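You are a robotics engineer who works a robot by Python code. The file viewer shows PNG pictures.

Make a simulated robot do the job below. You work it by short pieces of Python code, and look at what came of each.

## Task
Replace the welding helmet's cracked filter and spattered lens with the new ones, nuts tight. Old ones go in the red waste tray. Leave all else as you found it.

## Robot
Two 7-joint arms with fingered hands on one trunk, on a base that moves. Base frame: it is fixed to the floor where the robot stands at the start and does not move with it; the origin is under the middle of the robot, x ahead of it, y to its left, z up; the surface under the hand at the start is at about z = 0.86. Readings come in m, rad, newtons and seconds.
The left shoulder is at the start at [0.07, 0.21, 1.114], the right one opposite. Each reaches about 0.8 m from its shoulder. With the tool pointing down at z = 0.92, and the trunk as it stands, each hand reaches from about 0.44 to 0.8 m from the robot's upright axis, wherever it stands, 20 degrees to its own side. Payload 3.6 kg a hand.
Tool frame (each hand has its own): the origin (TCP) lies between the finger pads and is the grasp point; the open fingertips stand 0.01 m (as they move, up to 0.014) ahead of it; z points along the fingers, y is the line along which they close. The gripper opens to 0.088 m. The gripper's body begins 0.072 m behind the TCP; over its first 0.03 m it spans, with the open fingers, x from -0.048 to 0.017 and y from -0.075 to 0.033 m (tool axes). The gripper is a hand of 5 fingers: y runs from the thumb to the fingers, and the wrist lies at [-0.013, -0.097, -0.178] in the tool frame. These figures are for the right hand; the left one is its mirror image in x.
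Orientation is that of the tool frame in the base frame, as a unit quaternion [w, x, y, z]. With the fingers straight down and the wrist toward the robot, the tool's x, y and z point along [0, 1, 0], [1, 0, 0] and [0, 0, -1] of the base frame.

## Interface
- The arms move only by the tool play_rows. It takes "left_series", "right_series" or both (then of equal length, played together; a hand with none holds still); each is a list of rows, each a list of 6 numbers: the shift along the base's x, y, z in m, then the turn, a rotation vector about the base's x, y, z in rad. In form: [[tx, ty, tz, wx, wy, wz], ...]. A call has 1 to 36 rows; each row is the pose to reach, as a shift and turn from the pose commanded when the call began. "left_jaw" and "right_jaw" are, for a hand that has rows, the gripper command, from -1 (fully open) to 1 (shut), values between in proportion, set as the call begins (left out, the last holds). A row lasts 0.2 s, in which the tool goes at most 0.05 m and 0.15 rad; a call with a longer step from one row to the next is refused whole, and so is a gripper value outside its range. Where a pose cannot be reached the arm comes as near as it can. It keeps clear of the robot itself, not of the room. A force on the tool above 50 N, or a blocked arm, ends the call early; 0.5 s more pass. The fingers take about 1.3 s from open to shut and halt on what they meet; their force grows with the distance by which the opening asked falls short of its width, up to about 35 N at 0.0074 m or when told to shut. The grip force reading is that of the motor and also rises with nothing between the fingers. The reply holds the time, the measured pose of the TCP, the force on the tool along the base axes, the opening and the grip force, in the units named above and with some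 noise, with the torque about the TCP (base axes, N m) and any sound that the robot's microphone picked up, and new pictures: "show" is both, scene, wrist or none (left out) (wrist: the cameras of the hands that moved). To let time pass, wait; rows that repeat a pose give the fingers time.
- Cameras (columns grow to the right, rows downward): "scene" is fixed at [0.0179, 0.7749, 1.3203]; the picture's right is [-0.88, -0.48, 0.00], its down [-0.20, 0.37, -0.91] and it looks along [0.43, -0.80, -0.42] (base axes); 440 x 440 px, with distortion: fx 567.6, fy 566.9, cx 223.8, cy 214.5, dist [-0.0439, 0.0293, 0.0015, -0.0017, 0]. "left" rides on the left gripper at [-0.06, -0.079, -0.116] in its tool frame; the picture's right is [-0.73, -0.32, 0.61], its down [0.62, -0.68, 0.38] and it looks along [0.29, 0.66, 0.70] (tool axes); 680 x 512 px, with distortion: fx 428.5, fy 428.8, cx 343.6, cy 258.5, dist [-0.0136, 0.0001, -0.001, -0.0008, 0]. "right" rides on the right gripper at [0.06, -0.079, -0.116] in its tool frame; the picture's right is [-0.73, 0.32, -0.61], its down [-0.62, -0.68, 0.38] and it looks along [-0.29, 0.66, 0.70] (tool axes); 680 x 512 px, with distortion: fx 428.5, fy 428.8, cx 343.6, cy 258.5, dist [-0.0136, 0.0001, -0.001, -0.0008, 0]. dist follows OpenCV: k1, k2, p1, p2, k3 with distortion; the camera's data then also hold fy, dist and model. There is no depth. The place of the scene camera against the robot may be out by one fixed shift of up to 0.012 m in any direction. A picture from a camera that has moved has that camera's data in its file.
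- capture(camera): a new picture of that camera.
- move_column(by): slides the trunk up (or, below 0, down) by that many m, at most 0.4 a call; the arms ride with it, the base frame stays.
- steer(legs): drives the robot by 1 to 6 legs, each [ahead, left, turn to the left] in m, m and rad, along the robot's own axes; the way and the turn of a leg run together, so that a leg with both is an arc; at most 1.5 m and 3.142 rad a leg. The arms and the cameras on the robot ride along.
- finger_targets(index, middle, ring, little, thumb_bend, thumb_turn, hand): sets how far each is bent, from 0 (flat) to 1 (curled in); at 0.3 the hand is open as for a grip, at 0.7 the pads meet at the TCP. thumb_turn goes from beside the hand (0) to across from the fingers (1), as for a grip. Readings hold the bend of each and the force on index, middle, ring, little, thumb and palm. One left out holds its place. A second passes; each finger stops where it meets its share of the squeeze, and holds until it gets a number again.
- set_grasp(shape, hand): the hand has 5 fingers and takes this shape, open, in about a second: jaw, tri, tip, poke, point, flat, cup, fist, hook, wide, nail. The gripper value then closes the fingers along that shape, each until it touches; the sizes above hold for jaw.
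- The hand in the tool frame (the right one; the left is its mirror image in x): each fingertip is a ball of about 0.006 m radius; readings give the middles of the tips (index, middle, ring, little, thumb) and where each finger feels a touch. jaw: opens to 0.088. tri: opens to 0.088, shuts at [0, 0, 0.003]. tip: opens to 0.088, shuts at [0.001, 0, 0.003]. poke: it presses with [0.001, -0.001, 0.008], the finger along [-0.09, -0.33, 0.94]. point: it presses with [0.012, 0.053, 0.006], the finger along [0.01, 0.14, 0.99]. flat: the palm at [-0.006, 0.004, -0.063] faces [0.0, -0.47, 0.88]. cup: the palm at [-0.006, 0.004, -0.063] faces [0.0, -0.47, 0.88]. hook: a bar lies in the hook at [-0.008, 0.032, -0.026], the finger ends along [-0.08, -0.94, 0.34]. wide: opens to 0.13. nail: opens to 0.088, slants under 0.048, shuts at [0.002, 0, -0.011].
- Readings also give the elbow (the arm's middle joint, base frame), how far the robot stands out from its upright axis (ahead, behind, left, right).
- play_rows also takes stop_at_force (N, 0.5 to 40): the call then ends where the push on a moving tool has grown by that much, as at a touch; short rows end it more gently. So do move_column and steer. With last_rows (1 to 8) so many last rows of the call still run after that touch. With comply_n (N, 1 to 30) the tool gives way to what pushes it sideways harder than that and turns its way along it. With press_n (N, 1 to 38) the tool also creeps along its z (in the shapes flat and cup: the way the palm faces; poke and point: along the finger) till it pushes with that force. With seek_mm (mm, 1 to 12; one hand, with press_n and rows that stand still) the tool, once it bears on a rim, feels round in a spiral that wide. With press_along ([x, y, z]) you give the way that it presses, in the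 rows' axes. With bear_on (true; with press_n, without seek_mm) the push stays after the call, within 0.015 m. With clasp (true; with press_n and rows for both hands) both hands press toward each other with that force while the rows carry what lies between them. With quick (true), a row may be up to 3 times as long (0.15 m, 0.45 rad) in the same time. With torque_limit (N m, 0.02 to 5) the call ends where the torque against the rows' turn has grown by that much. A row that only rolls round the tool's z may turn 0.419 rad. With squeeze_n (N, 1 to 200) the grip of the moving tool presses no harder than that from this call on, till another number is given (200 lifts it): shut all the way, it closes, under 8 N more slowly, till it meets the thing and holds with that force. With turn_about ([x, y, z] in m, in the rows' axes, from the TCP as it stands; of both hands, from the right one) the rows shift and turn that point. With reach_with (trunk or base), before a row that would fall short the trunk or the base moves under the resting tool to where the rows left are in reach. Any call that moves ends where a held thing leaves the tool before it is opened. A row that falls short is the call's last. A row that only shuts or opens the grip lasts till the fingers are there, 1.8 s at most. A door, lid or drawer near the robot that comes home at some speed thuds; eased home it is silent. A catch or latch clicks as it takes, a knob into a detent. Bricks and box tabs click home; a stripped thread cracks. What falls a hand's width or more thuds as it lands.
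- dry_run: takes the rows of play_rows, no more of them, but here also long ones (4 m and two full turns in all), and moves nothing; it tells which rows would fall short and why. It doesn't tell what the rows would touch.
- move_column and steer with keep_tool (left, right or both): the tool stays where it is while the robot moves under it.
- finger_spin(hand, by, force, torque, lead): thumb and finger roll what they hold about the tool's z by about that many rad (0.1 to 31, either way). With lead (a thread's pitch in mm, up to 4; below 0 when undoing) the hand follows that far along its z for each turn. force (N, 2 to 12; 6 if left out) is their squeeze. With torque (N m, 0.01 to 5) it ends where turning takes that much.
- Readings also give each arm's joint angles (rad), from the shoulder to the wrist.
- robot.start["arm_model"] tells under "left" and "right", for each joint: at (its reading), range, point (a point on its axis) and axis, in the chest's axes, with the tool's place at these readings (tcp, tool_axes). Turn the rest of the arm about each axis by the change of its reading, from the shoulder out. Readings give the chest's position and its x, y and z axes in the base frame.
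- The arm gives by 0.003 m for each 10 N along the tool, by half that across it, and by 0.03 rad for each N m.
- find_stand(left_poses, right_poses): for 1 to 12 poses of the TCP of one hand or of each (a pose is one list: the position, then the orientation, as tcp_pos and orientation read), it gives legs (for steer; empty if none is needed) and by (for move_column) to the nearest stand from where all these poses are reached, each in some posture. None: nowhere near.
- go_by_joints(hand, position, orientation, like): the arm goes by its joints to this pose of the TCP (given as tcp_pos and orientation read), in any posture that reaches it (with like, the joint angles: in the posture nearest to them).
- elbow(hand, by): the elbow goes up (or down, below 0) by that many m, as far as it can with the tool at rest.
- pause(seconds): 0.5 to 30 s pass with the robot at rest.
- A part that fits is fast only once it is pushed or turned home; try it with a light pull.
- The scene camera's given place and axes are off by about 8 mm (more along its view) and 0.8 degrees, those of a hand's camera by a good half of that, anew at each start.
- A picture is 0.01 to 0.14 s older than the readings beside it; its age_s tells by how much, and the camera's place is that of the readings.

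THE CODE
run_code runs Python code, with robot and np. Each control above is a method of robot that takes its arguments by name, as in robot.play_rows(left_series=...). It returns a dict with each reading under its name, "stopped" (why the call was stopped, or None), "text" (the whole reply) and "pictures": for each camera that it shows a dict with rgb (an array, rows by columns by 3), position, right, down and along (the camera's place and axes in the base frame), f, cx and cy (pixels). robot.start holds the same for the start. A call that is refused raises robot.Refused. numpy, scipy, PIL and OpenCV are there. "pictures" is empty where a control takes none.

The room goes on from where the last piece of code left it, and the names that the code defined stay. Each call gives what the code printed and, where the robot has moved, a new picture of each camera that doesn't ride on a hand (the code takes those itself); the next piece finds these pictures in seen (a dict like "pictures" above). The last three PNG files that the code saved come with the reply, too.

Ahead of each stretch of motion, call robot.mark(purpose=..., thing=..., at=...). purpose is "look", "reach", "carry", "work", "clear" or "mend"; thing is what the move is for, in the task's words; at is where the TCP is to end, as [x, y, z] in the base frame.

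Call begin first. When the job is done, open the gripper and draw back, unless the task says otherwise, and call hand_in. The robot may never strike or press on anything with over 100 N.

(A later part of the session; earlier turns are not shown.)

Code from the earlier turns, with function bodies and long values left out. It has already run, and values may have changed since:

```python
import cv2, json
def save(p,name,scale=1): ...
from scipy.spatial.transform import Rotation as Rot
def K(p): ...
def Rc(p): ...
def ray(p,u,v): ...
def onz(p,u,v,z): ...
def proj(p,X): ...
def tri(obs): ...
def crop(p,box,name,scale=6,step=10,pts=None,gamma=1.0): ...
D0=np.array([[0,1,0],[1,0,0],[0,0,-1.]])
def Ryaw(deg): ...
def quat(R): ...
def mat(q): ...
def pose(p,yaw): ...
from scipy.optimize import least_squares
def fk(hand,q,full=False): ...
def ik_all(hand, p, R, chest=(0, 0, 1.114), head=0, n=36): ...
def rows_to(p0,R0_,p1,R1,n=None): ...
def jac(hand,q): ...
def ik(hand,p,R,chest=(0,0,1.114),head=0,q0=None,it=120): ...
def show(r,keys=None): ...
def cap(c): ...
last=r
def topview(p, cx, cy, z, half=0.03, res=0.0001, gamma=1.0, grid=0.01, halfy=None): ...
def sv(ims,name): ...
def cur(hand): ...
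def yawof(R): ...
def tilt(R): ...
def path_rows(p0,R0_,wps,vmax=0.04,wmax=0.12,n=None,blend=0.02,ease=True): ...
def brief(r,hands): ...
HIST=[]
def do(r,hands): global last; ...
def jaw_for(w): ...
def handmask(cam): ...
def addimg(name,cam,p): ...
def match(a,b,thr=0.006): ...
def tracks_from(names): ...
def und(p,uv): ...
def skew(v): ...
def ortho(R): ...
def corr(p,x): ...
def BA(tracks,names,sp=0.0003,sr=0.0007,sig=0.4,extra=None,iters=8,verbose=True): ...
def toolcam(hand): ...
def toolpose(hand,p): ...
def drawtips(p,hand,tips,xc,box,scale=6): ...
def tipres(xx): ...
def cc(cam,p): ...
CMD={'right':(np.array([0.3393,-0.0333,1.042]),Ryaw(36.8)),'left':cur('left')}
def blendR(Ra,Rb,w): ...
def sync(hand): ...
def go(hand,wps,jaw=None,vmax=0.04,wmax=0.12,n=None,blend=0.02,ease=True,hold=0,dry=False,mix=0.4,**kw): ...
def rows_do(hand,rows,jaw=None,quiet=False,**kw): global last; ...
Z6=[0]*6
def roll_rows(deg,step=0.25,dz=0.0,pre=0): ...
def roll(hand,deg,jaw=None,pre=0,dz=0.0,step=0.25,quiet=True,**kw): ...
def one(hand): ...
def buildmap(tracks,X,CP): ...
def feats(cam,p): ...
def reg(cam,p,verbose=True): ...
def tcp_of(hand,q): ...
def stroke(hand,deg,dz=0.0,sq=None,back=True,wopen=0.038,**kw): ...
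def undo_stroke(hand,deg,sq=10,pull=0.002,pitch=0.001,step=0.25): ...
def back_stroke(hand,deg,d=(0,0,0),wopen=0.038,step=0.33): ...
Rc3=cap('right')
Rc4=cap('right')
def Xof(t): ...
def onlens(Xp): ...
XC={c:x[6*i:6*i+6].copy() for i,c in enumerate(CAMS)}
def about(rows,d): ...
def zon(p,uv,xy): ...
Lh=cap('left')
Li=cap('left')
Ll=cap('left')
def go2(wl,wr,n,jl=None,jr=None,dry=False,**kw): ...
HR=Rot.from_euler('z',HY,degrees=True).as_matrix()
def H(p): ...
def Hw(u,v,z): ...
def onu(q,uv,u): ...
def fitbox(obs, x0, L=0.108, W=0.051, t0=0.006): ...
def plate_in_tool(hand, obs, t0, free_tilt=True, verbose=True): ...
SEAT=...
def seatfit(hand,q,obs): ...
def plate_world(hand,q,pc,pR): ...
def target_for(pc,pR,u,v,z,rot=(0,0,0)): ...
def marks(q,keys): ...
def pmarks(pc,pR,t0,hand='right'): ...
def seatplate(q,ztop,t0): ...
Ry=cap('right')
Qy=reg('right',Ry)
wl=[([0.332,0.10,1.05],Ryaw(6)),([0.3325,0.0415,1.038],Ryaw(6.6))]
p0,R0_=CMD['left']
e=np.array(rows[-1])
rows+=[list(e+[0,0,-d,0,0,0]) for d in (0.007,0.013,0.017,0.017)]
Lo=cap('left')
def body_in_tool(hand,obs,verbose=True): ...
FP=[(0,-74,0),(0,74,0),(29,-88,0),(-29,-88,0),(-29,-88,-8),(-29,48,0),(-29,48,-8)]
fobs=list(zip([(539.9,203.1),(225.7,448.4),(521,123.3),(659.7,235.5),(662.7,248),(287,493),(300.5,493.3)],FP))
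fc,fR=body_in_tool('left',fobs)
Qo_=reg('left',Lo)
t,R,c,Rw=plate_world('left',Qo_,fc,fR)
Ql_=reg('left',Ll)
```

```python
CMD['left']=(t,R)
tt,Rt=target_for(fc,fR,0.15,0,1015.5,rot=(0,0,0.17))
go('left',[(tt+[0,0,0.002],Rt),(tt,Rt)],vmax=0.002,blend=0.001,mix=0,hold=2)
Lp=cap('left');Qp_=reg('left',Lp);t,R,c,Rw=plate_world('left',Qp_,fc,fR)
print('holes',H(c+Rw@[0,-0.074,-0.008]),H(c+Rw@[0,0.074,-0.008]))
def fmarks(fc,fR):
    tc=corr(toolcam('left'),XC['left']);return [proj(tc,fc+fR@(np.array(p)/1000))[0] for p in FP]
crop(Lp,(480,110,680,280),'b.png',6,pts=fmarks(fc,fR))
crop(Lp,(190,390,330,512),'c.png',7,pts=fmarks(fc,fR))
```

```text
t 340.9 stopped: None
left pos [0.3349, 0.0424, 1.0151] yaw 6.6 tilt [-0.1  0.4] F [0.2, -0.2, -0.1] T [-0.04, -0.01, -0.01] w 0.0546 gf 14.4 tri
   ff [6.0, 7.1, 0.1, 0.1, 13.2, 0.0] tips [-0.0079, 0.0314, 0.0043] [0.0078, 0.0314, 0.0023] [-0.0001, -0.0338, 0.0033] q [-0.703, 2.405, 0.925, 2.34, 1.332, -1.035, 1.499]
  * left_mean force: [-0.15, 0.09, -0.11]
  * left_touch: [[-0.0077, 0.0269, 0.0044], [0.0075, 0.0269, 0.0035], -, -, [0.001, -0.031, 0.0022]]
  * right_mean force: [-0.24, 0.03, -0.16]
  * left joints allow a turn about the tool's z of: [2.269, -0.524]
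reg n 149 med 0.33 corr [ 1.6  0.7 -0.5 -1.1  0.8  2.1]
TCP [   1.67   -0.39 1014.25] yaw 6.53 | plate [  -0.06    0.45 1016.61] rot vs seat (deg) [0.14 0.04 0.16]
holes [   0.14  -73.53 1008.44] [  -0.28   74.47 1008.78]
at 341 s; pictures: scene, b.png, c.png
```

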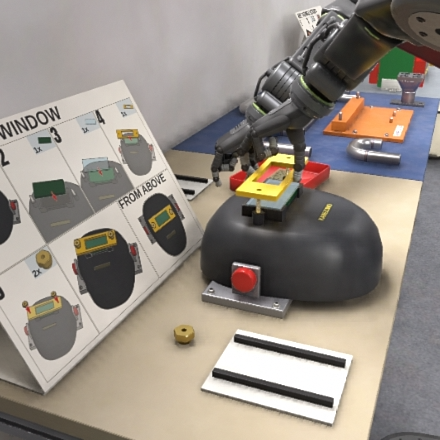

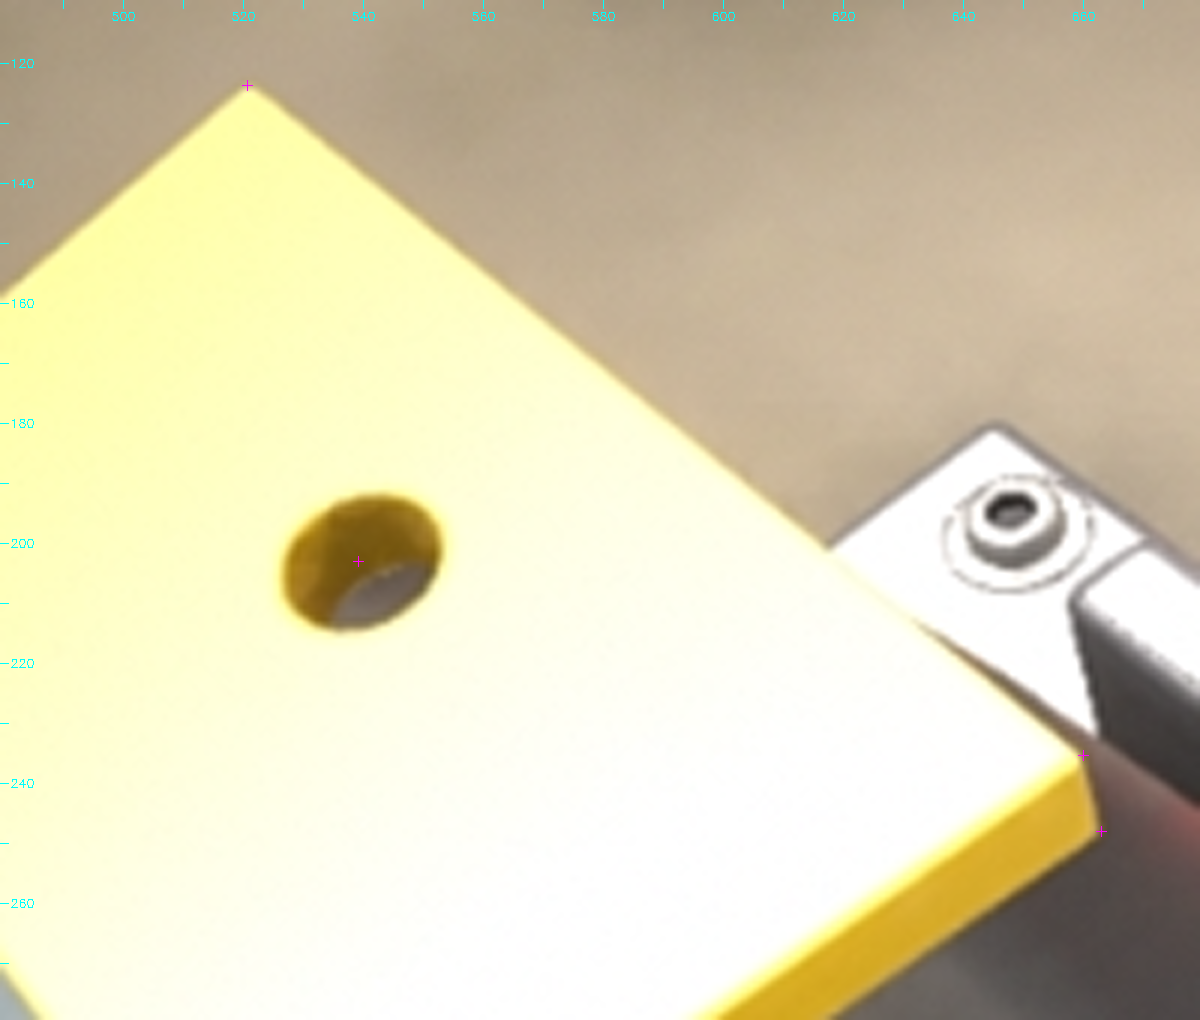

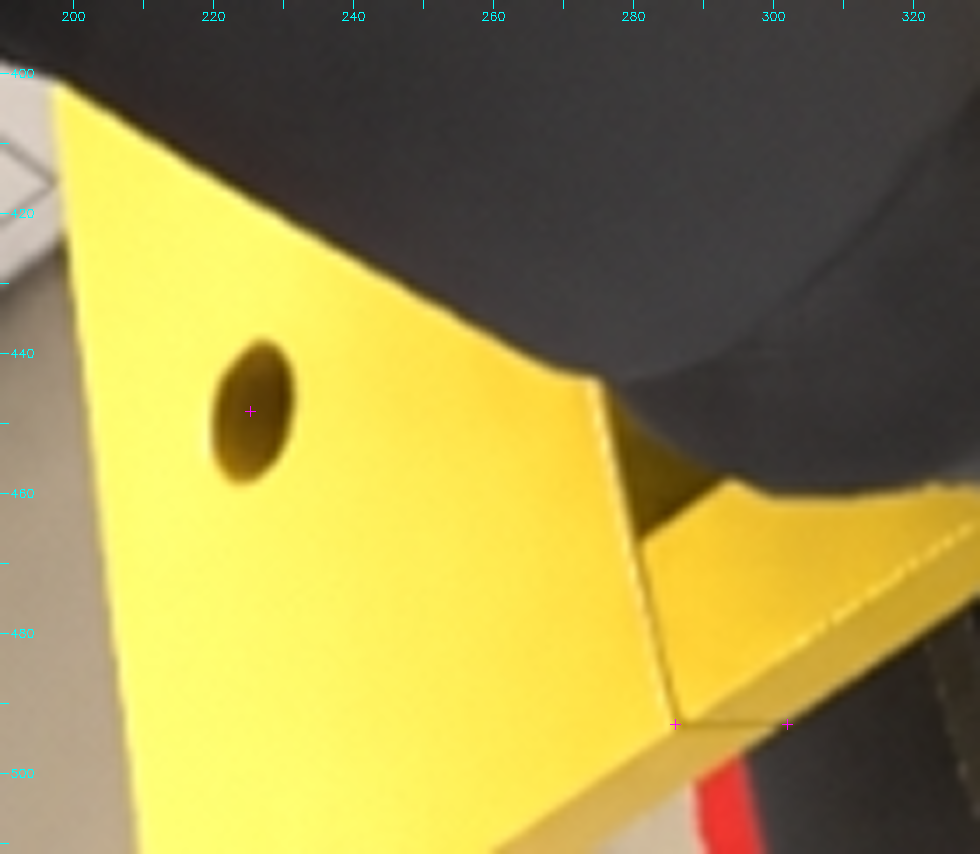

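```python
CMD['left']=(t,R)
p1=t+HR@np.array([0.0002,-0.0004,-0.002]);p2=p1+[0,0,-0.009]
go('left',[(p1,R),(p2,R)],vmax=0.0012,ease=False,blend=0.0005,stop_at_force=2.5,mix=0)
Lr=cap('left');Qr_=reg('left',Lr);t,R,c,Rw=plate_world('left',Qr_,fc,fR)
crop(Lr,(480,110,680,280),'b.png',5,pts=fmarks(fc,fR))
crop(Lr,(190,390,330,512),'c.png',6,pts=fmarks(fc,fR))
```

```text
t 343.3 stopped: None
left pos [0.3348, 0.042, 1.004] yaw 6.5 tilt [-0.1  0.4] F [-0.3, 0.3, -1.2] T [0.02, 0.04, -0.02] w 0.0546 gf 14.3 tri
   ff [6.0, 7.2, 0.0, 0.0, 13.2, 0.1] tips [-0.0079, 0.0314, 0.0043] [0.0078, 0.0314, 0.0023] [-0.0001, -0.0338, 0.0033] q [-0.724, 2.41, 0.909, 2.347, 1.292, -1.025, 1.527]
  * left_touch: [[-0.0077, 0.0269, 0.0048], [0.0081, 0.0271, 0.0031], -, -, [0.0001, -0.031, 0.0032]]
  * left joints allow a turn about the tool's z of: [2.269, -0.524]
reg n 147 med 0.38 corr [ 1.   0.4  0.6 -1.2  1.2  1. ]
TCP [   2.43   -0.08 1003.9 ] yaw 6.49 | plate [   0.7     0.77 1006.26] rot vs seat (deg) [ 0.11 -0.02  0.13]
at 343 s; pictures: scene, b.png, c.png
```

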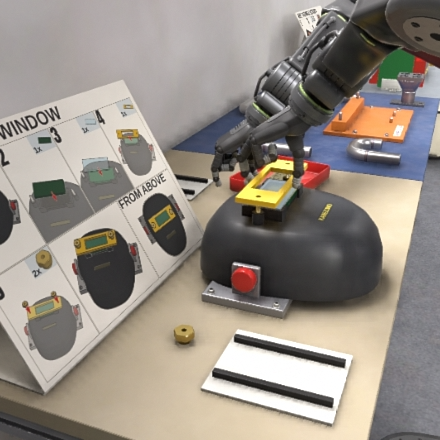

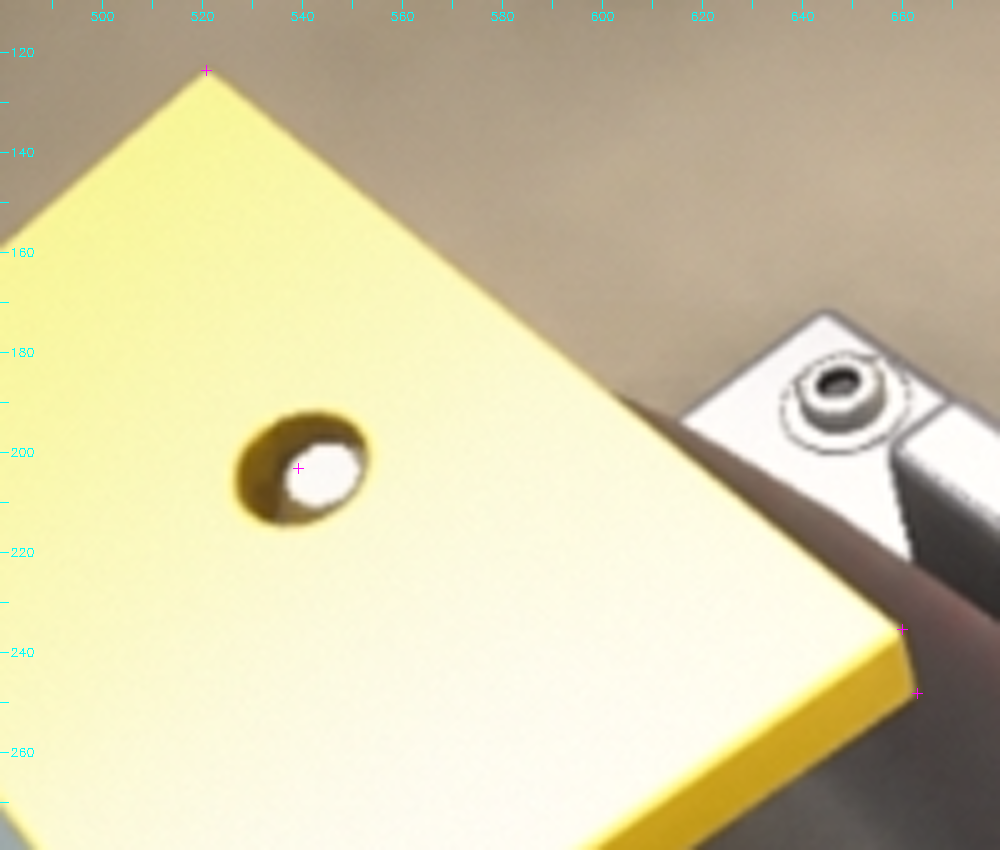

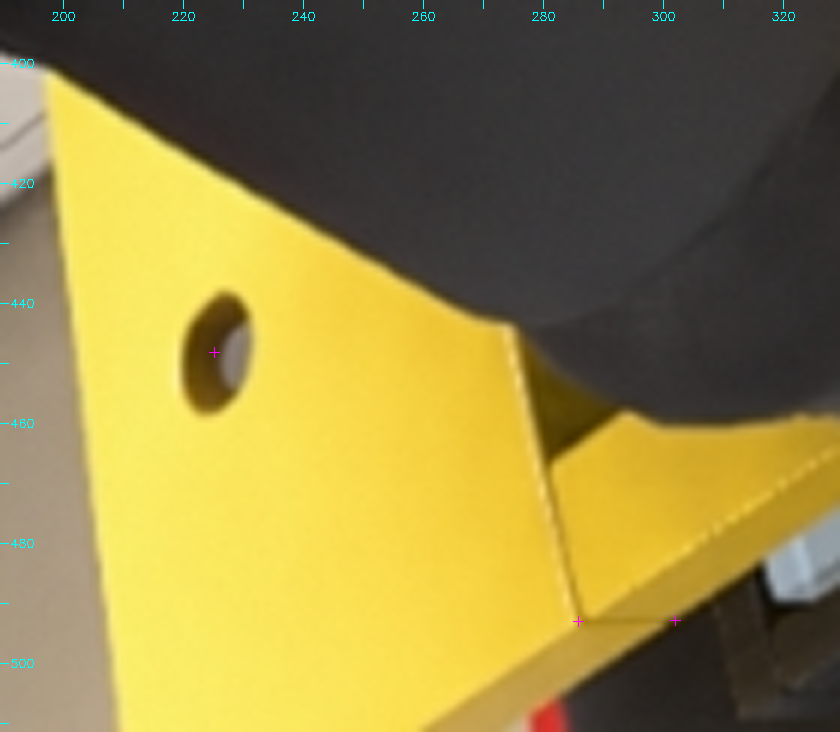

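```python
CMD['left']=(t,R)
p1=t+HR@np.array([-0.0005,-0.0007,-0.004]);p2=p1+[0,0,-0.0135]
go('left',[(p1,R),(p2,R)],vmax=0.0016,ease=False,blend=0.001,stop_at_force=3.5,mix=0,hold=1)
Ls=cap('left');Qs2=reg('left',Ls);t,R,c,Rw=plate_world('left',Qs2,fc,fR)
save(Ls,'a.png',1.5)
```

```text
t 346.3 stopped: stopped in row 12 (left hand): the force on the tool changed by as much as was asked; the commanded pose now lies on the row's line, as far along as the tool got
left pos [0.3348, 0.0411, 0.9905] yaw 6.5 tilt [-0.1  0.4] F [0.8, -0.3, 1.5] T [0.0, -0.01, 0.0] w 0.0523 gf 14.1 tri
   ff [6.1, 7.0, 0.0, 0.0, 13.1, 0.0] tips [-0.0079, 0.0314, 0.0043] [0.0067, 0.0312, 0.0031] [-0.0001, -0.0338, 0.0033] q [-0.757, 2.426, 0.892, 2.36, 1.227, -1.018, 1.58]
  * left_touch: [[-0.0077, 0.0278, 0.0035], [0.0075, 0.0268, 0.0027], -, -, [-0.0002, -0.0309, 0.0029]]
  * left joints allow a turn about the tool's z of: [2.269, -0.524]
  * stopped in row 12 (left hand): the force on the tool changed by as much as was asked; the commanded pose now lies on the row's line, as far along as the tool got
reg n 148 med 0.41 corr [ 0.8  0.4 -0.5 -0.3  1.7  0.6]
TCP [  2.14  -1.82 988.75] yaw 6.52 | plate [  0.4   -0.98 991.1 ] rot vs seat (deg) [ 0.13 -0.05  0.15]
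at 346 s; pictures: scene, a.png
```

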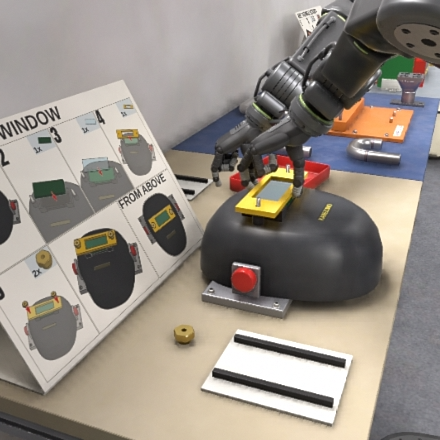

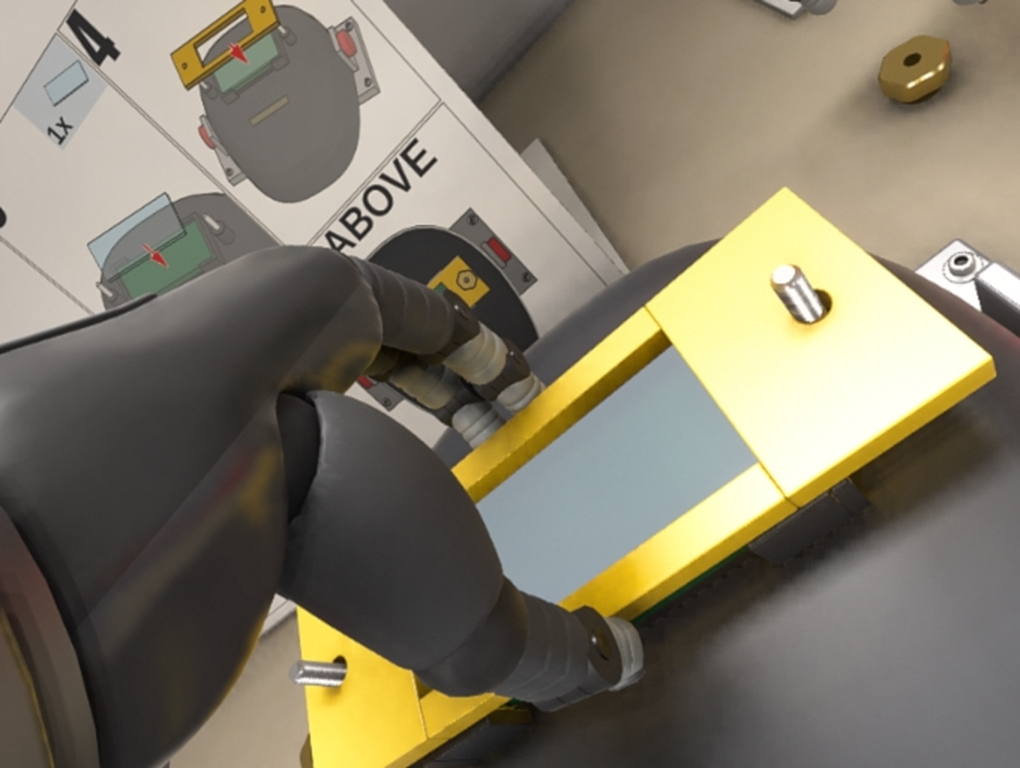

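```python
CMD['left']=((t+np.array(last['left_tcp_pos']))/2,R)
robot.mark(purpose='clear',thing='window frame',at=[0.34,0.16,1.05])
rows_do('left',[Z6],jaw=jaw_for(0.076),quiet=True);one('left')
p0=CMD['left'][0]
go('left',[(p0+[0,0,0.055],R),([0.34,0.19,1.05],Ryaw(2))],vmax=0.035)
Lt=cap('left')
robot.mark(purpose='reach',thing='left nut',at=[0.35,0.275,0.874])
do(robot.set_grasp(shape='tip',hand='left'),['left'])
go('left',[([0.35,0.275,0.99],Ryaw(-3)),([0.35,0.275,0.905],Ryaw(-3))],vmax=0.035,jaw=jaw_for(0.042),hold=1)
Lu=cap('left');Rz2=cap('right')
sv([topview(cc('right',Rc3),0.489,-0.125,0.877,half=0.02,res=0.0001,gamma=0.7,grid=0.005),topview(cc('right',Rz2),0.489,-0.125,0.877,half=0.02,res=0.0001,gamma=0.7,grid=0.005),topview(cc('right',Rc4),0.489,-0.125,0.877,half=0.02,res=0.0001,gamma=0.7,grid=0.005)],'a.png')
sv([topview(cc('left',p),0.35,0.275,0.877,half=0.02,res=0.0001,gamma=0.7,grid=0.005) for p in (Lh,Lu,Li)],'b.png')
print(toolpose('right',Rc3)[0],toolpose('right',Rz2)[0],toolpose('left',Lh)[0],toolpose('left',Lu)[0])
crop(cap('scene'),(225,150,325,240),'c.png',9,gamma=0.8)
```

```text
t 348.0 [0.3349, 0.041, 0.99] yaw 6.6 [-0.1  0.4] F [-0.4, -0.4, -1.1] Tz -0.03 w 0.077 gf 0.0  
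t 350.2 stopped: None
left pos [0.3401, 0.192, 1.0484] yaw 2.3 tilt [-0.08 -0.24] F [-0.8, -0.1, 0.4] T [0.01, 0.01, 0.01] w 0.077 gf 0.0 tri
   ff [0.0, 0.0, 0.0, 0.0, 0.1, 0.0] tips [-0.0076, 0.0439, 0.0049] [0.0066, 0.0434, 0.003] [0.001, -0.0453, 0.0035] q [-0.56, 1.965, 0.789, 2.131, 1.545, -1.033, 0.721]
  * left joints allow a turn about the tool's z of: [1.571, -1.222]
t 351.1 stopped: None
left pos [0.34, 0.1924, 1.0486] yaw 2.3 tilt [-0.08 -0.08] F [-0.5, -0.6, 0.4] T [-0.02, -0.03, 0.01] w 0.0825 gf 0.1 tip
   ff [0.0, 0.0, 0.0, 0.0, 0.0, 0.0] tips [-0.0009, 0.0489, 0.0018] [0.0077, -0.0033, -0.0381] [0.0002, -0.0498, 0.0015] q [-0.559, 1.965, 0.789, 2.131, 1.545, -1.033, 0.721]
t 353.0 stopped: None
left pos [0.3498, 0.2726, 0.9052] yaw -2.9 tilt [ 0.07 -0.25] F [0.4, 0.4, -0.4] T [0.0, -0.02, -0.01] w 0.0409 gf 0.2 tip
   ff [0.0, 0.0, 0.1, 0.0, 0.1, 0.0] tips [-0.0004, 0.0267, 0.0028] [0.0066, -0.0025, -0.0392] [0.0, -0.028, 0.0022] q [-0.862, 1.84, 0.641, 1.95, 1.395, -0.665, 0.408]
  * left joints allow a turn about the tool's z of: [1.571, -1.92]
[ 0.4888 -0.125   0.875 ] [ 0.4876 -0.1233  0.9159] [0.3491 0.2744 0.8734] [0.3493 0.2733 0.9061]
at 353 s; pictures: scene, a.png, b.png, c.png
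```

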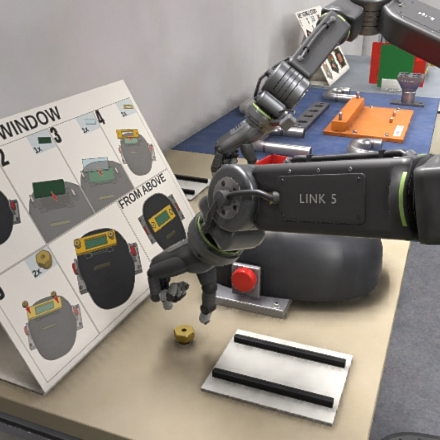

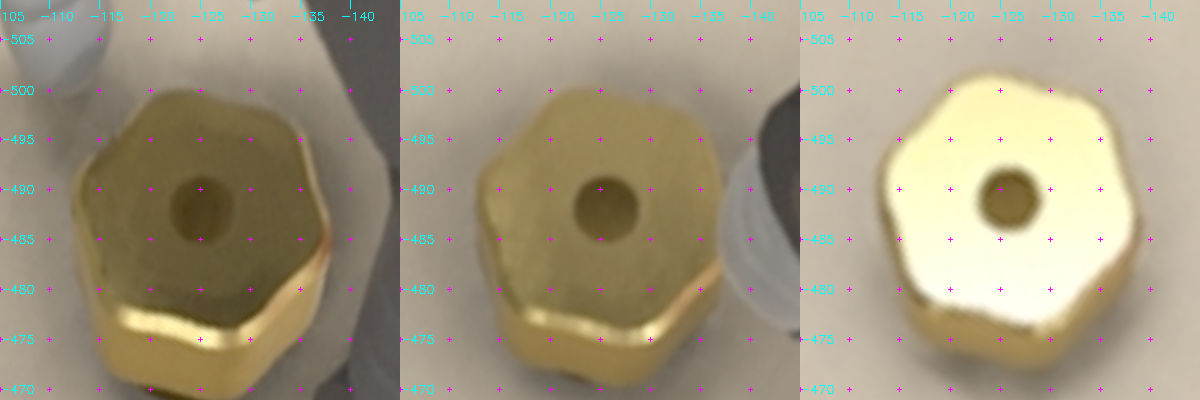

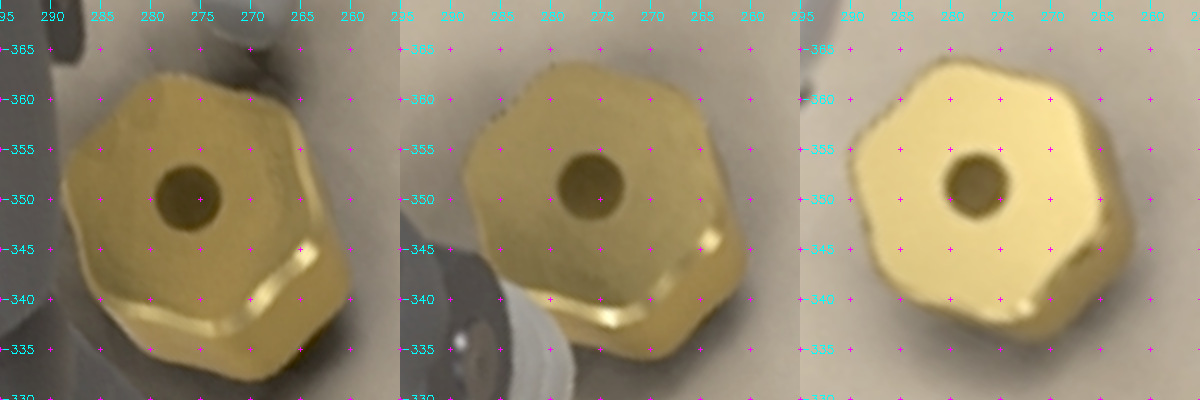

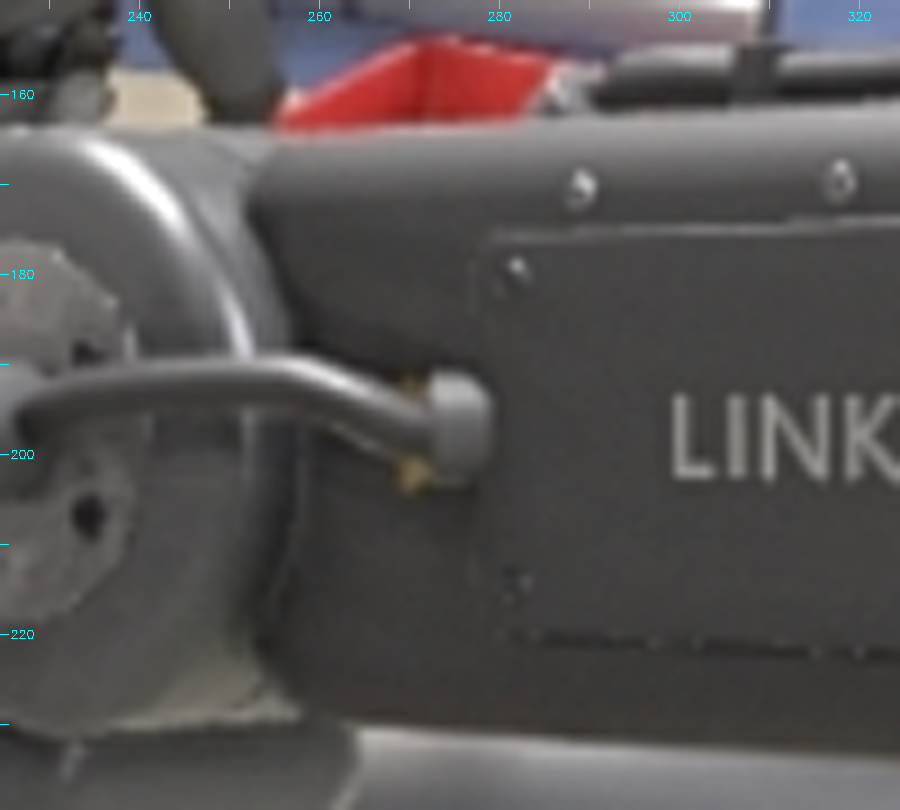

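```python
robot.mark(purpose='reach',thing='right nut',at=[0.4887,-0.1254,0.874])
CMD['right']=(np.array([0.4878,-0.1229,0.9162]),Ryaw(31.9))
go('right',[([0.4887,-0.1254,0.892],Ryaw(45)),([0.4887,-0.1254,0.8742],Ryaw(45))],vmax=0.012,blend=0.005,hold=1)
Ra1=cap('right');print(toolpose('right',Ra1)[0])
def toolview(hand,p,z,half=0.022,res=0.0001,gamma=0.7):
    # view on the tool plane z (tool frame), image up = tool +y, left = tool +x
    tc=corr(toolcam(hand),XC[hand]);q=dict(tc);q['rgb']=p['rgb'];q['position']=D0@tc['position']
    q['right'],q['down'],q['along']=(D0@Rc(tc)).T
    return topview(q,0,0,-z,half=half,res=res,gamma=gamma,grid=0.005)
sv([toolview('right',Ra1,-0.0022)],'a.png')
```

```text
t 354.6 stopped: None
right pos [0.488, -0.1251, 0.8747] yaw 44.9 tilt [0.04 0.11] F [0.7, -0.2, 0.5] T [0.0, 0.01, 0.01] w 0.042 gf 0.1 tip
   ff [0.0, 0.0, 0.0, 0.0, 0.0, 0.0] tips [-0.0004, 0.0271, 0.0037] [-0.0078, -0.0027, -0.0386] [-0.0003, -0.0277, 0.0019] q [1.883, 0.607, -2.185, 1.854, 1.101, -0.625, 1.011]
  * right joints allow a turn about the tool's z of: [2.094, -0.175]
[ 0.4874 -0.1253  0.8743]
at 355 s; pictures: scene, a.png
```

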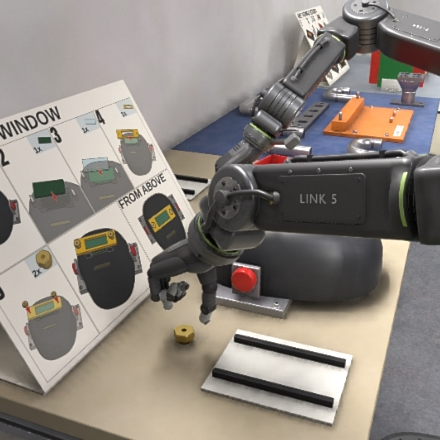

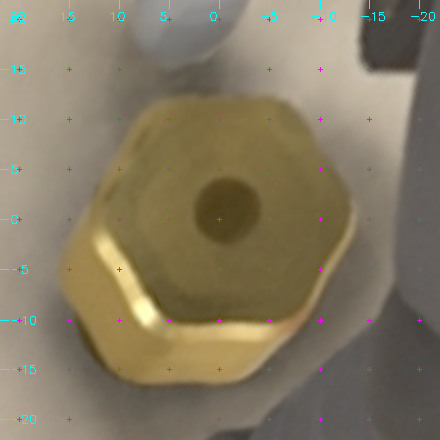

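```python
r=rows_do('right',[Z6],jaw=1,squeeze_n=11)
Ra2=cap('right')
robot.mark(purpose='carry',thing='right nut',at=[0.3407,-0.0312,1.008])
if 0.017<r['right_gripper_width']<0.027:
    tt=np.array([0.3407,-0.0312,1.026])
    p0,R0_=CMD['right']
    rows=path_rows(p0,R0_,[([0.4887,-0.1254,0.96],Ryaw(45)),([0.42,-0.085,1.045],Ryaw(38)),(tt+[0,0,0.016],Ryaw(32))],vmax=0.03,blend=0.02)
    e=np.array(rows[-1]);rows+=[list(e+[0,0,-d,0,0,0]) for d in (0.007,0.013,0.016,0.016)]
    r=rows_do('right',rows);CMD['right']=(tt,Ryaw(32))
Ra3=cap('right');save(Ra3,'b.png',1.5)
sv([toolview('right',p,-0.0022) for p in (Ra2,Ra3)],'a.png')
Qa=reg('right',Ra3);t,R=tcp_of('right',Qa);print(H(t),yawof(R),tilt(R))
crop(Ra3,(240,270,400,430),'c.png',6,gamma=0.8,pts=[proj(Qa,Hw(0,-74,z))[0] for z in (991.2,1004.5)])
```

```text
t 356.5 stopped: None
right pos [0.4879, -0.1251, 0.8745] yaw 44.9 tilt [0.04 0.11] F [-0.3, -0.2, -0.3] T [0.02, 0.02, 0.01] w 0.0207 gf 11.1 tip
   ff [9.4, 0.0, 0.0, 0.1, 9.4, 0.1] tips [0.0007, 0.0156, 0.0031] [-0.0078, -0.0024, -0.0451] [0.0005, -0.0167, 0.0015] q [1.883, 0.607, -2.185, 1.855, 1.101, -0.625, 1.011]
  * left_mean force: [0.17, -0.12, -0.06]
  * right_mean force: [-0.04, -0.07, 0.0]
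  * right_touch: [[-0.0009, 0.013, 0.0035], -, -, -, [-0.0007, -0.0134, 0.0025]]
  * right joints allow a turn about the tool's z of: [2.094, -0.175]
t 359.9 stopped: None
right pos [0.3413, -0.0304, 1.0261] yaw 32.1 tilt [-0.1   0.06] F [0.1, 0.3, -1.0] T [-0.02, -0.03, -0.03] w 0.0196 gf 11.2 tip
   ff [9.4, 0.1, 0.1, 0.0, 9.4, 0.0] tips [0.0009, 0.0153, 0.0029] [-0.0079, -0.0008, -0.0503] [0.001, -0.0164, 0.0026] q [2.314, 0.276, -1.969, 2.098, 1.433, -1.012, 1.583]
  * right_touch: [[0.0003, 0.0133, 0.0038], -, -, -, [0.0001, -0.0119, 0.0031]]
  * right joints allow a turn about the tool's z of: [1.222, -2.269]
reg n 229 med 0.25 corr [ 0.2 -0.1  0.4 -0.7  0.5 -3.3]
[   0.23  -74.8  1026.18] 32.20382807875648 [-0.0563  0.0406]
at 360 s; pictures: scene, b.png, a.png, c.png
```

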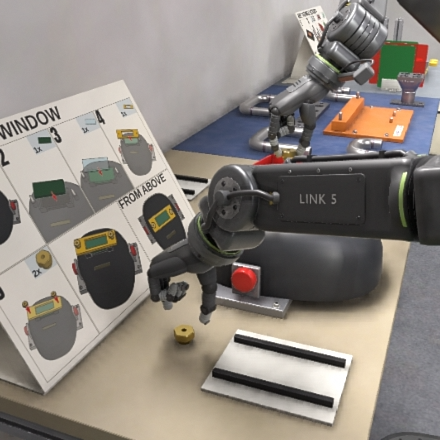

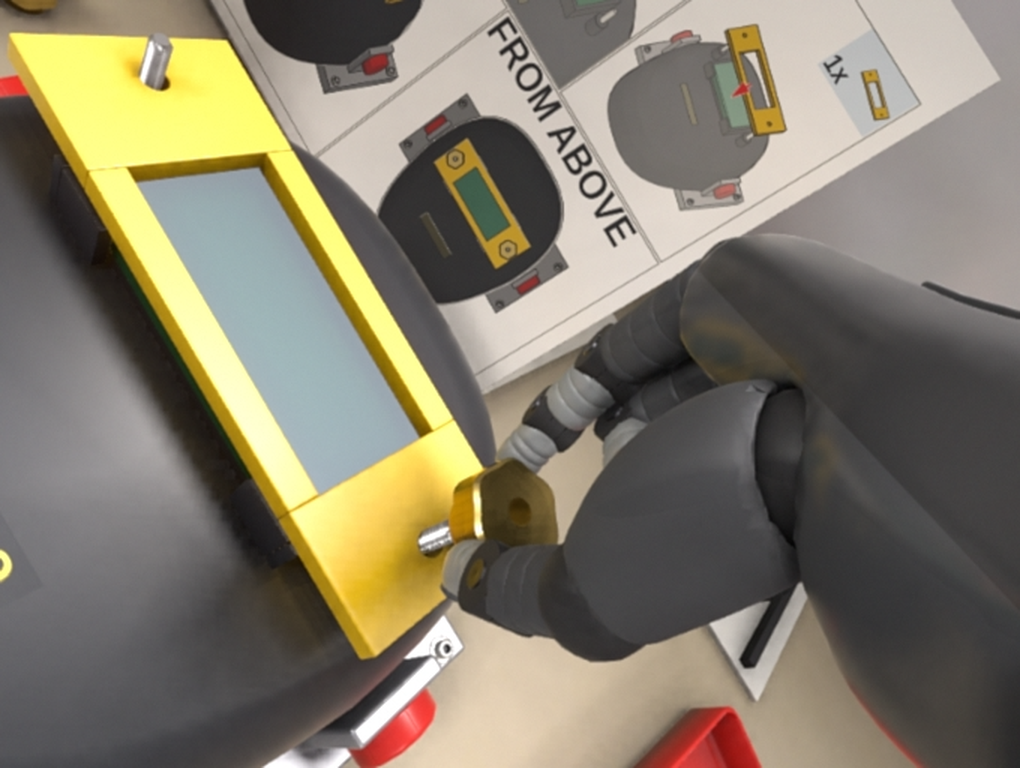

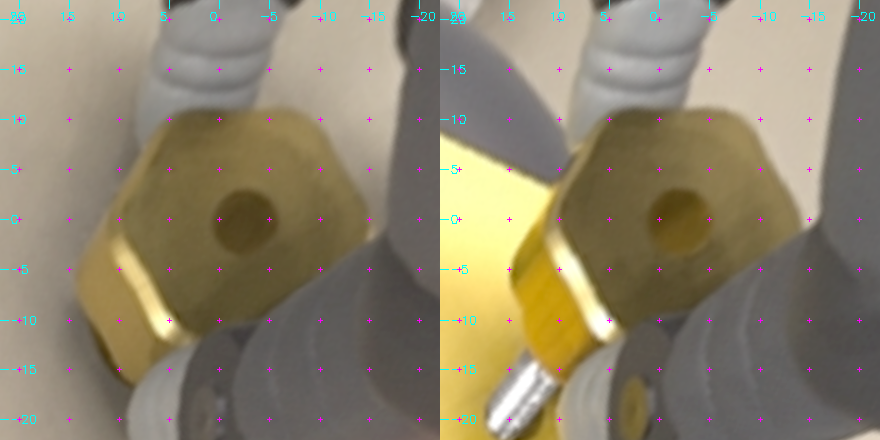

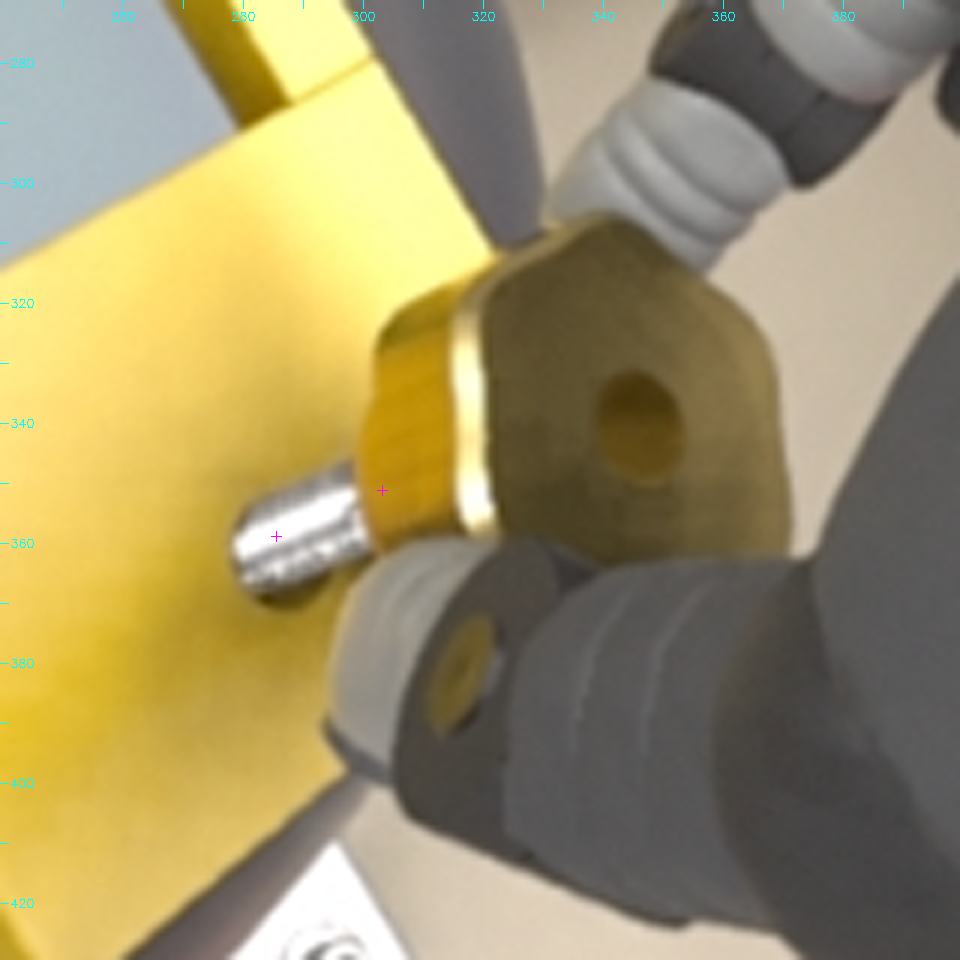

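```python
from scipy.ndimage import map_coordinates, gaussian_filter
def nut_curves(pose,shape):
    # pose: top centre (tool), rotvec (nut frame: z up), phase ; shape r0,a,head height,collar r,hole r
    c=pose[:3];R=D0.T@Rot.from_rotvec([pose[3],pose[4],0]).as_matrix()@Rot.from_rotvec([0,0,pose[5]]).as_matrix()
    r0,a,hh,rc,rh,a2=shape
    th=np.linspace(0,2*np.pi,120,endpoint=False);rr=r0+a*np.cos(6*th)+a2*np.cos(12*th)
    def ring(r,z): return c+(R@np.stack([r*np.cos(th),r*np.sin(th),np.full_like(th,z)])).T
    return dict(top=ring(rr,-0.0004),bot=ring(rr,-hh),col=ring(rc+0*th,-0.016),hole=ring(rh+0*th,0))
def nut_fit(hand,p,pose0,shape0,tips,fit_shape=False,level=False,iters=6,search=3.0,draw=None):
    tc=corr(toolcam(hand),XC[hand]);img=p['rgb'].astype(float)**0.7
    G=[gaussian_filter(img[...,k],0.6) for k in range(3)]
    pose=np.array(pose0,float);shape=np.array(shape0,float)
    def uvs(pose,shape): return {k:proj(tc,v) for k,v in nut_curves(pose,shape).items()}
    s=1 if hand=='right' else -1
    for it in range(iters):
        U=uvs(pose,shape);sel=[]
        def inside(k,pt,m=0.3): return cv2.pointPolygonTest(U[k].astype(np.float32),(float(pt[0]),float(pt[1])),True)>-m
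        hull=cv2.convexHull(np.vstack([U['top'],U['bot']]).astype(np.float32))
        for k in U:
            for i in range(0,120,2 if k!='hole' else 4):
                pt=U[k][i]
                dh=cv2.pointPolygonTest(hull,(float(pt[0]),float(pt[1])),True)
                if k=='top' and (inside('bot',pt,1.5) or dh>2): continue
                if k=='bot' and (inside('top',pt,1.5) or dh>2 or inside('col',pt,1.5)): continue
                if k=='col' and dh>-1.0: continue
                if k!='hole':
                    ti=proj(tc,tips[0])[0];tt_=proj(tc,tips[4])[0]
                    if pt[1]>tt_[1]-24 and s*(pt[0]-tt_[0])>-24: continue
                tg=U[k][(i+1)%120]-U[k][i-1];n=np.array([tg[1],-tg[0]]);n/=np.linalg.norm(n)
                d=np.arange(-search,search+.01,0.25);xy=pt+d[:,None]*n
                pr=np.array([map_coordinates(g,[xy[:,1],xy[:,0]],order=3,prefilter=False) for g in G]);gr=np.linalg.norm(np.gradient(pr,axis=1),axis=0)
                j=int(np.argmax(gr*np.exp(-(d/search/1.2)**2)))
                if 0<j<len(d)-1 and gr[j]>0.08:
                    off=0.5*(gr[j-1]-gr[j+1])/(gr[j-1]-2*gr[j]+gr[j+1]-1e-9);sel.append((k,i,pt+(d[j]+np.clip(off,-1,1)*0.25)*n,n))
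        def f(z):
            U=uvs(z[:6],z[6:] if fit_shape else shape)
            return np.r_[[(U[k][i]-q)@n/0.4 for k,i,q,n in sel],z[3:5]/(0.001 if level else 0.15),(z[2]-pose0[2])/(0.0002 if fit_shape else 0.0008),(z[6:]-shape0)/0.002 if fit_shape else []]
        so=least_squares(f,np.r_[pose,shape] if fit_shape else pose,x_scale=1e-3,loss='soft_l1')
        pose=so.x[:6]
        if fit_shape: shape=so.x[6:]
        search=max(1.5,search*0.8)
    sd=np.sqrt(np.diag(np.linalg.inv(so.jac.T@so.jac)))
    R=D0.T@Rot.from_rotvec([pose[3],pose[4],0]).as_matrix();bot=pose[:3]+R@[0,0,-0.016]
    print('top',(pose[:3]*1000).round(2),'tilt',np.degrees(pose[3:5]).round(1),'+-',np.degrees(sd[3:5]).round(1),'phase %.1f'%np.degrees(pose[5]),'bottom',(bot*1000).round(2),'shape',(shape*1000).round(2),'n',len(sel),'rms %.2f'%np.sqrt(np.mean((so.fun[:len(sel)]*0.4)**2)))
    x0,y0=(285,285) if hand=='right' else (305,285);sc=6
    im=cv2.resize((255*(p['rgb'][y0:y0+105,x0:x0+105]/255.)**0.7).astype(np.uint8),None,fx=sc,fy=sc,interpolation=cv2.INTER_CUBIC).copy()
    for k,v in uvs(pose,shape).items(): cv2.polylines(im,[((v-[x0,y0]+.5)*sc).astype(np.int32)],True,(0,255,255),1)
    for k,i,q,n in sel: cv2.circle(im,tuple(((q-[x0,y0]+.5)*sc).astype(int)),2,(255,0,0),-1)
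    return pose,shape,im,bot,R
SH=np.array([0.0118,0.0006,0.010,0.008,0.0033,0.0])
h1=[h for h in HIST if abs(h['time']-354.6)<0.05][0]
po,SH,im1,_,_=nut_fit('right',Ra1,[-0.0007,0.0009,-0.0022,0,0,np.radians(30)],SH,h1['right_fingertips'],fit_shape=True,level=True)
po2,_,im2,_,_=nut_fit('right',Ra2,[-0.0026,-0.0002,-0.0022,0,0,np.radians(30)],SH,HIST[-2]['right_fingertips'])
po3,_,im3,nb,nR_=nut_fit('right',Ra3,[-0.0021,-0.0002,-0.0022,0,0,np.radians(30)],SH,last['right_fingertips'])
sv([im1,im2,im3],'a.png')
```

```text
top [-0.63  0.96 -2.2 ] tilt [-0.  0.] +- [0.1 0.1] phase 30.0 bottom [-0.63  0.96 13.8 ] shape [12.23  0.6  10.09  8.    3.26 -0.01] n 91 rms 0.49
top [-2.61 -0.1  -2.05] tilt [ 0.3 -0. ] +- [0.5 0.5] phase 28.7 bottom [-2.53 -0.09 13.95] shape [12.23  0.6  10.09  8.    3.26 -0.01] n 64 rms 0.34
top [-2.27  0.02 -1.8 ] tilt [ 3.3 -1. ] +- [0.4 0.5] phase 27.9 bottom [-1.34  0.31 14.17] shape [12.23  0.6  10.09  8.    3.26 -0.01] n 65 rms 0.36
at 360 s; pictures: a.png
```

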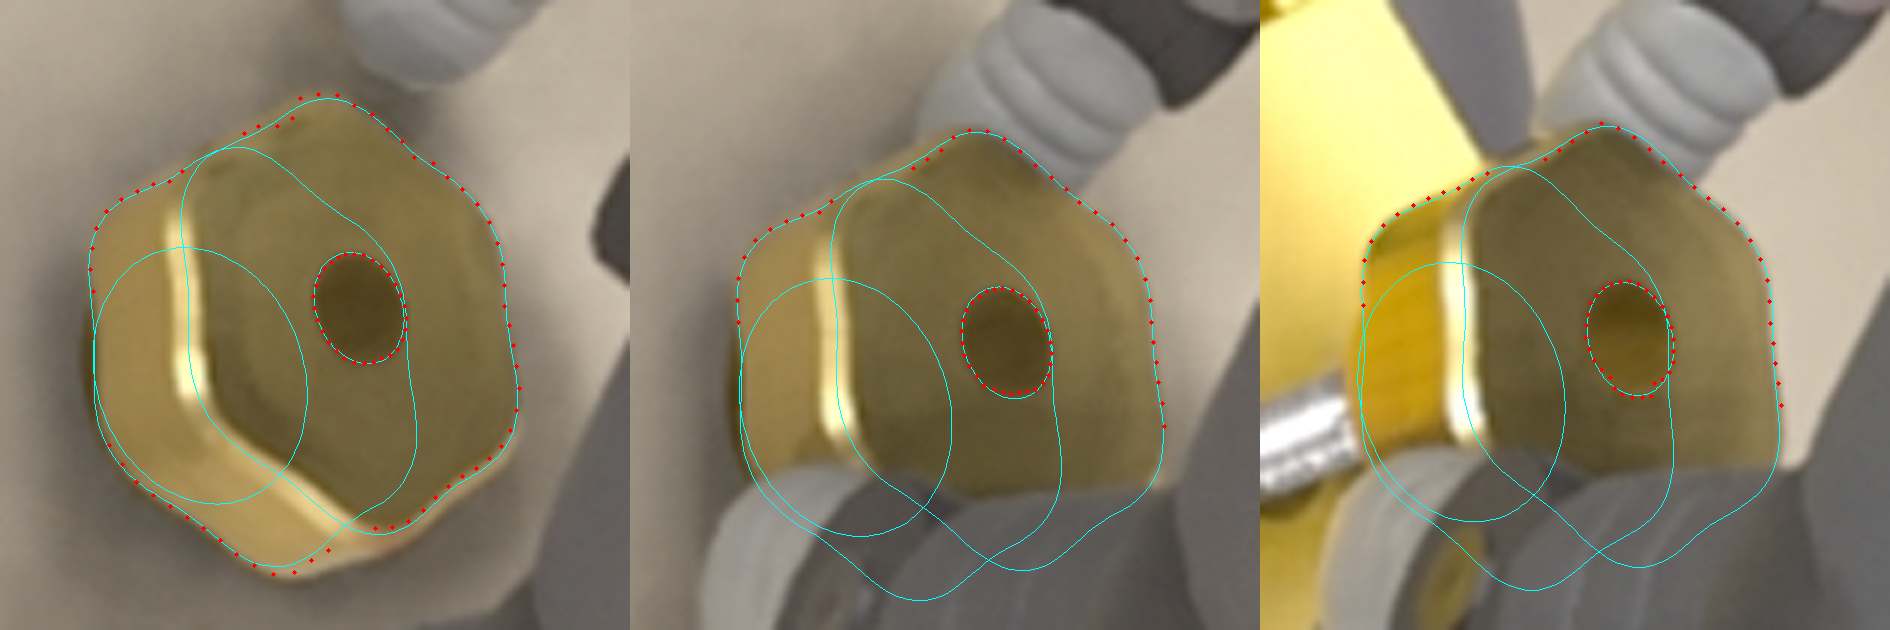

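```python
studR=Hw(0.15,-74.2,0);studL=Hw(0.0,74.1,0)
CMD['right']=(t,R)
def over(stud,R,off,z):
    p=stud-R@np.array([off[0],off[1],0]);p[2]=z;return p
Rt=Ryaw(32)
wp=[(over(studR,Rt,nb,1.0225),Rt),(over(studR,Rt,nb,1.0165),Rt),(over(studR,Rt,(-0.0019,0.0001),1.010),Rt),(over(studR,Rt,(-0.0019,0.0001),1.0055),Rt)]
r=go('right',wp,vmax=0.0011,ease=False,blend=0.0008,stop_at_force=2.5)
Ra4=cap('right');Qa=reg('right',Ra4);t,R=tcp_of('right',Qa);print(H(t),yawof(R),tilt(R))
po4,_,im4,nb,nR_=nut_fit('right',Ra4,po3,SH,last['right_fingertips'])
print('nut top',H(t+R@po4[:3]),'bottom',H(t+R@nb))
sv([im4],'a.png');save(Ra4,'b.png',1.4)
```

```text
t 364.7 stopped: stopped in row 20 (right hand): the force on the tool changed by as much as was asked; the commanded pose now lies on the row's line, as far along as the tool got
right pos [0.3395, -0.0295, 1.008] yaw 31.7 tilt [-0.04  0.16] F [-1.5, -1.1, 0.6] T [-0.06, -0.04, 0.02] w 0.0197 gf 10.5 tip
   ff [9.9, 0.1, 0.1, 0.1, 10.3, 0.0] tips [0.0009, 0.0153, 0.0029] [-0.0079, -0.0008, -0.0503] [-0.0003, -0.0157, 0.0023] q [2.293, 0.243, -2.0, 2.107, 1.375, -0.997, 1.651]
  * right_touch: [[0.0, 0.0129, 0.003], -, -, -, [-0.0003, -0.0128, 0.0018]]
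  * right joints allow a turn about the tool's z of: [1.222, -2.269]
  * stopped in row 20 (right hand): the force on the tool changed by as much as was asked; the commanded pose now lies on the row's line, as far along as the tool got
reg n 224 med 0.24 corr [-0.3 -0.5  1.1 -0.9 -1.1 -0.9]
[  -0.92  -71.75 1007.44] 31.739680338300868 [-0.064  -0.0168]
top [-3.3   0.1  -1.97] tilt [ 1.  -1.9] +- [0.4 0.5] phase 32.0 bottom [-3.01  0.63 14.01] shape [12.23  0.6  10.09  8.    3.26 -0.01] n 66 rms 0.47
nut top [   0.58  -74.69 1009.41] bottom [  0.92 -74.2  993.42]
at 365 s; pictures: scene, a.png, b.png
```

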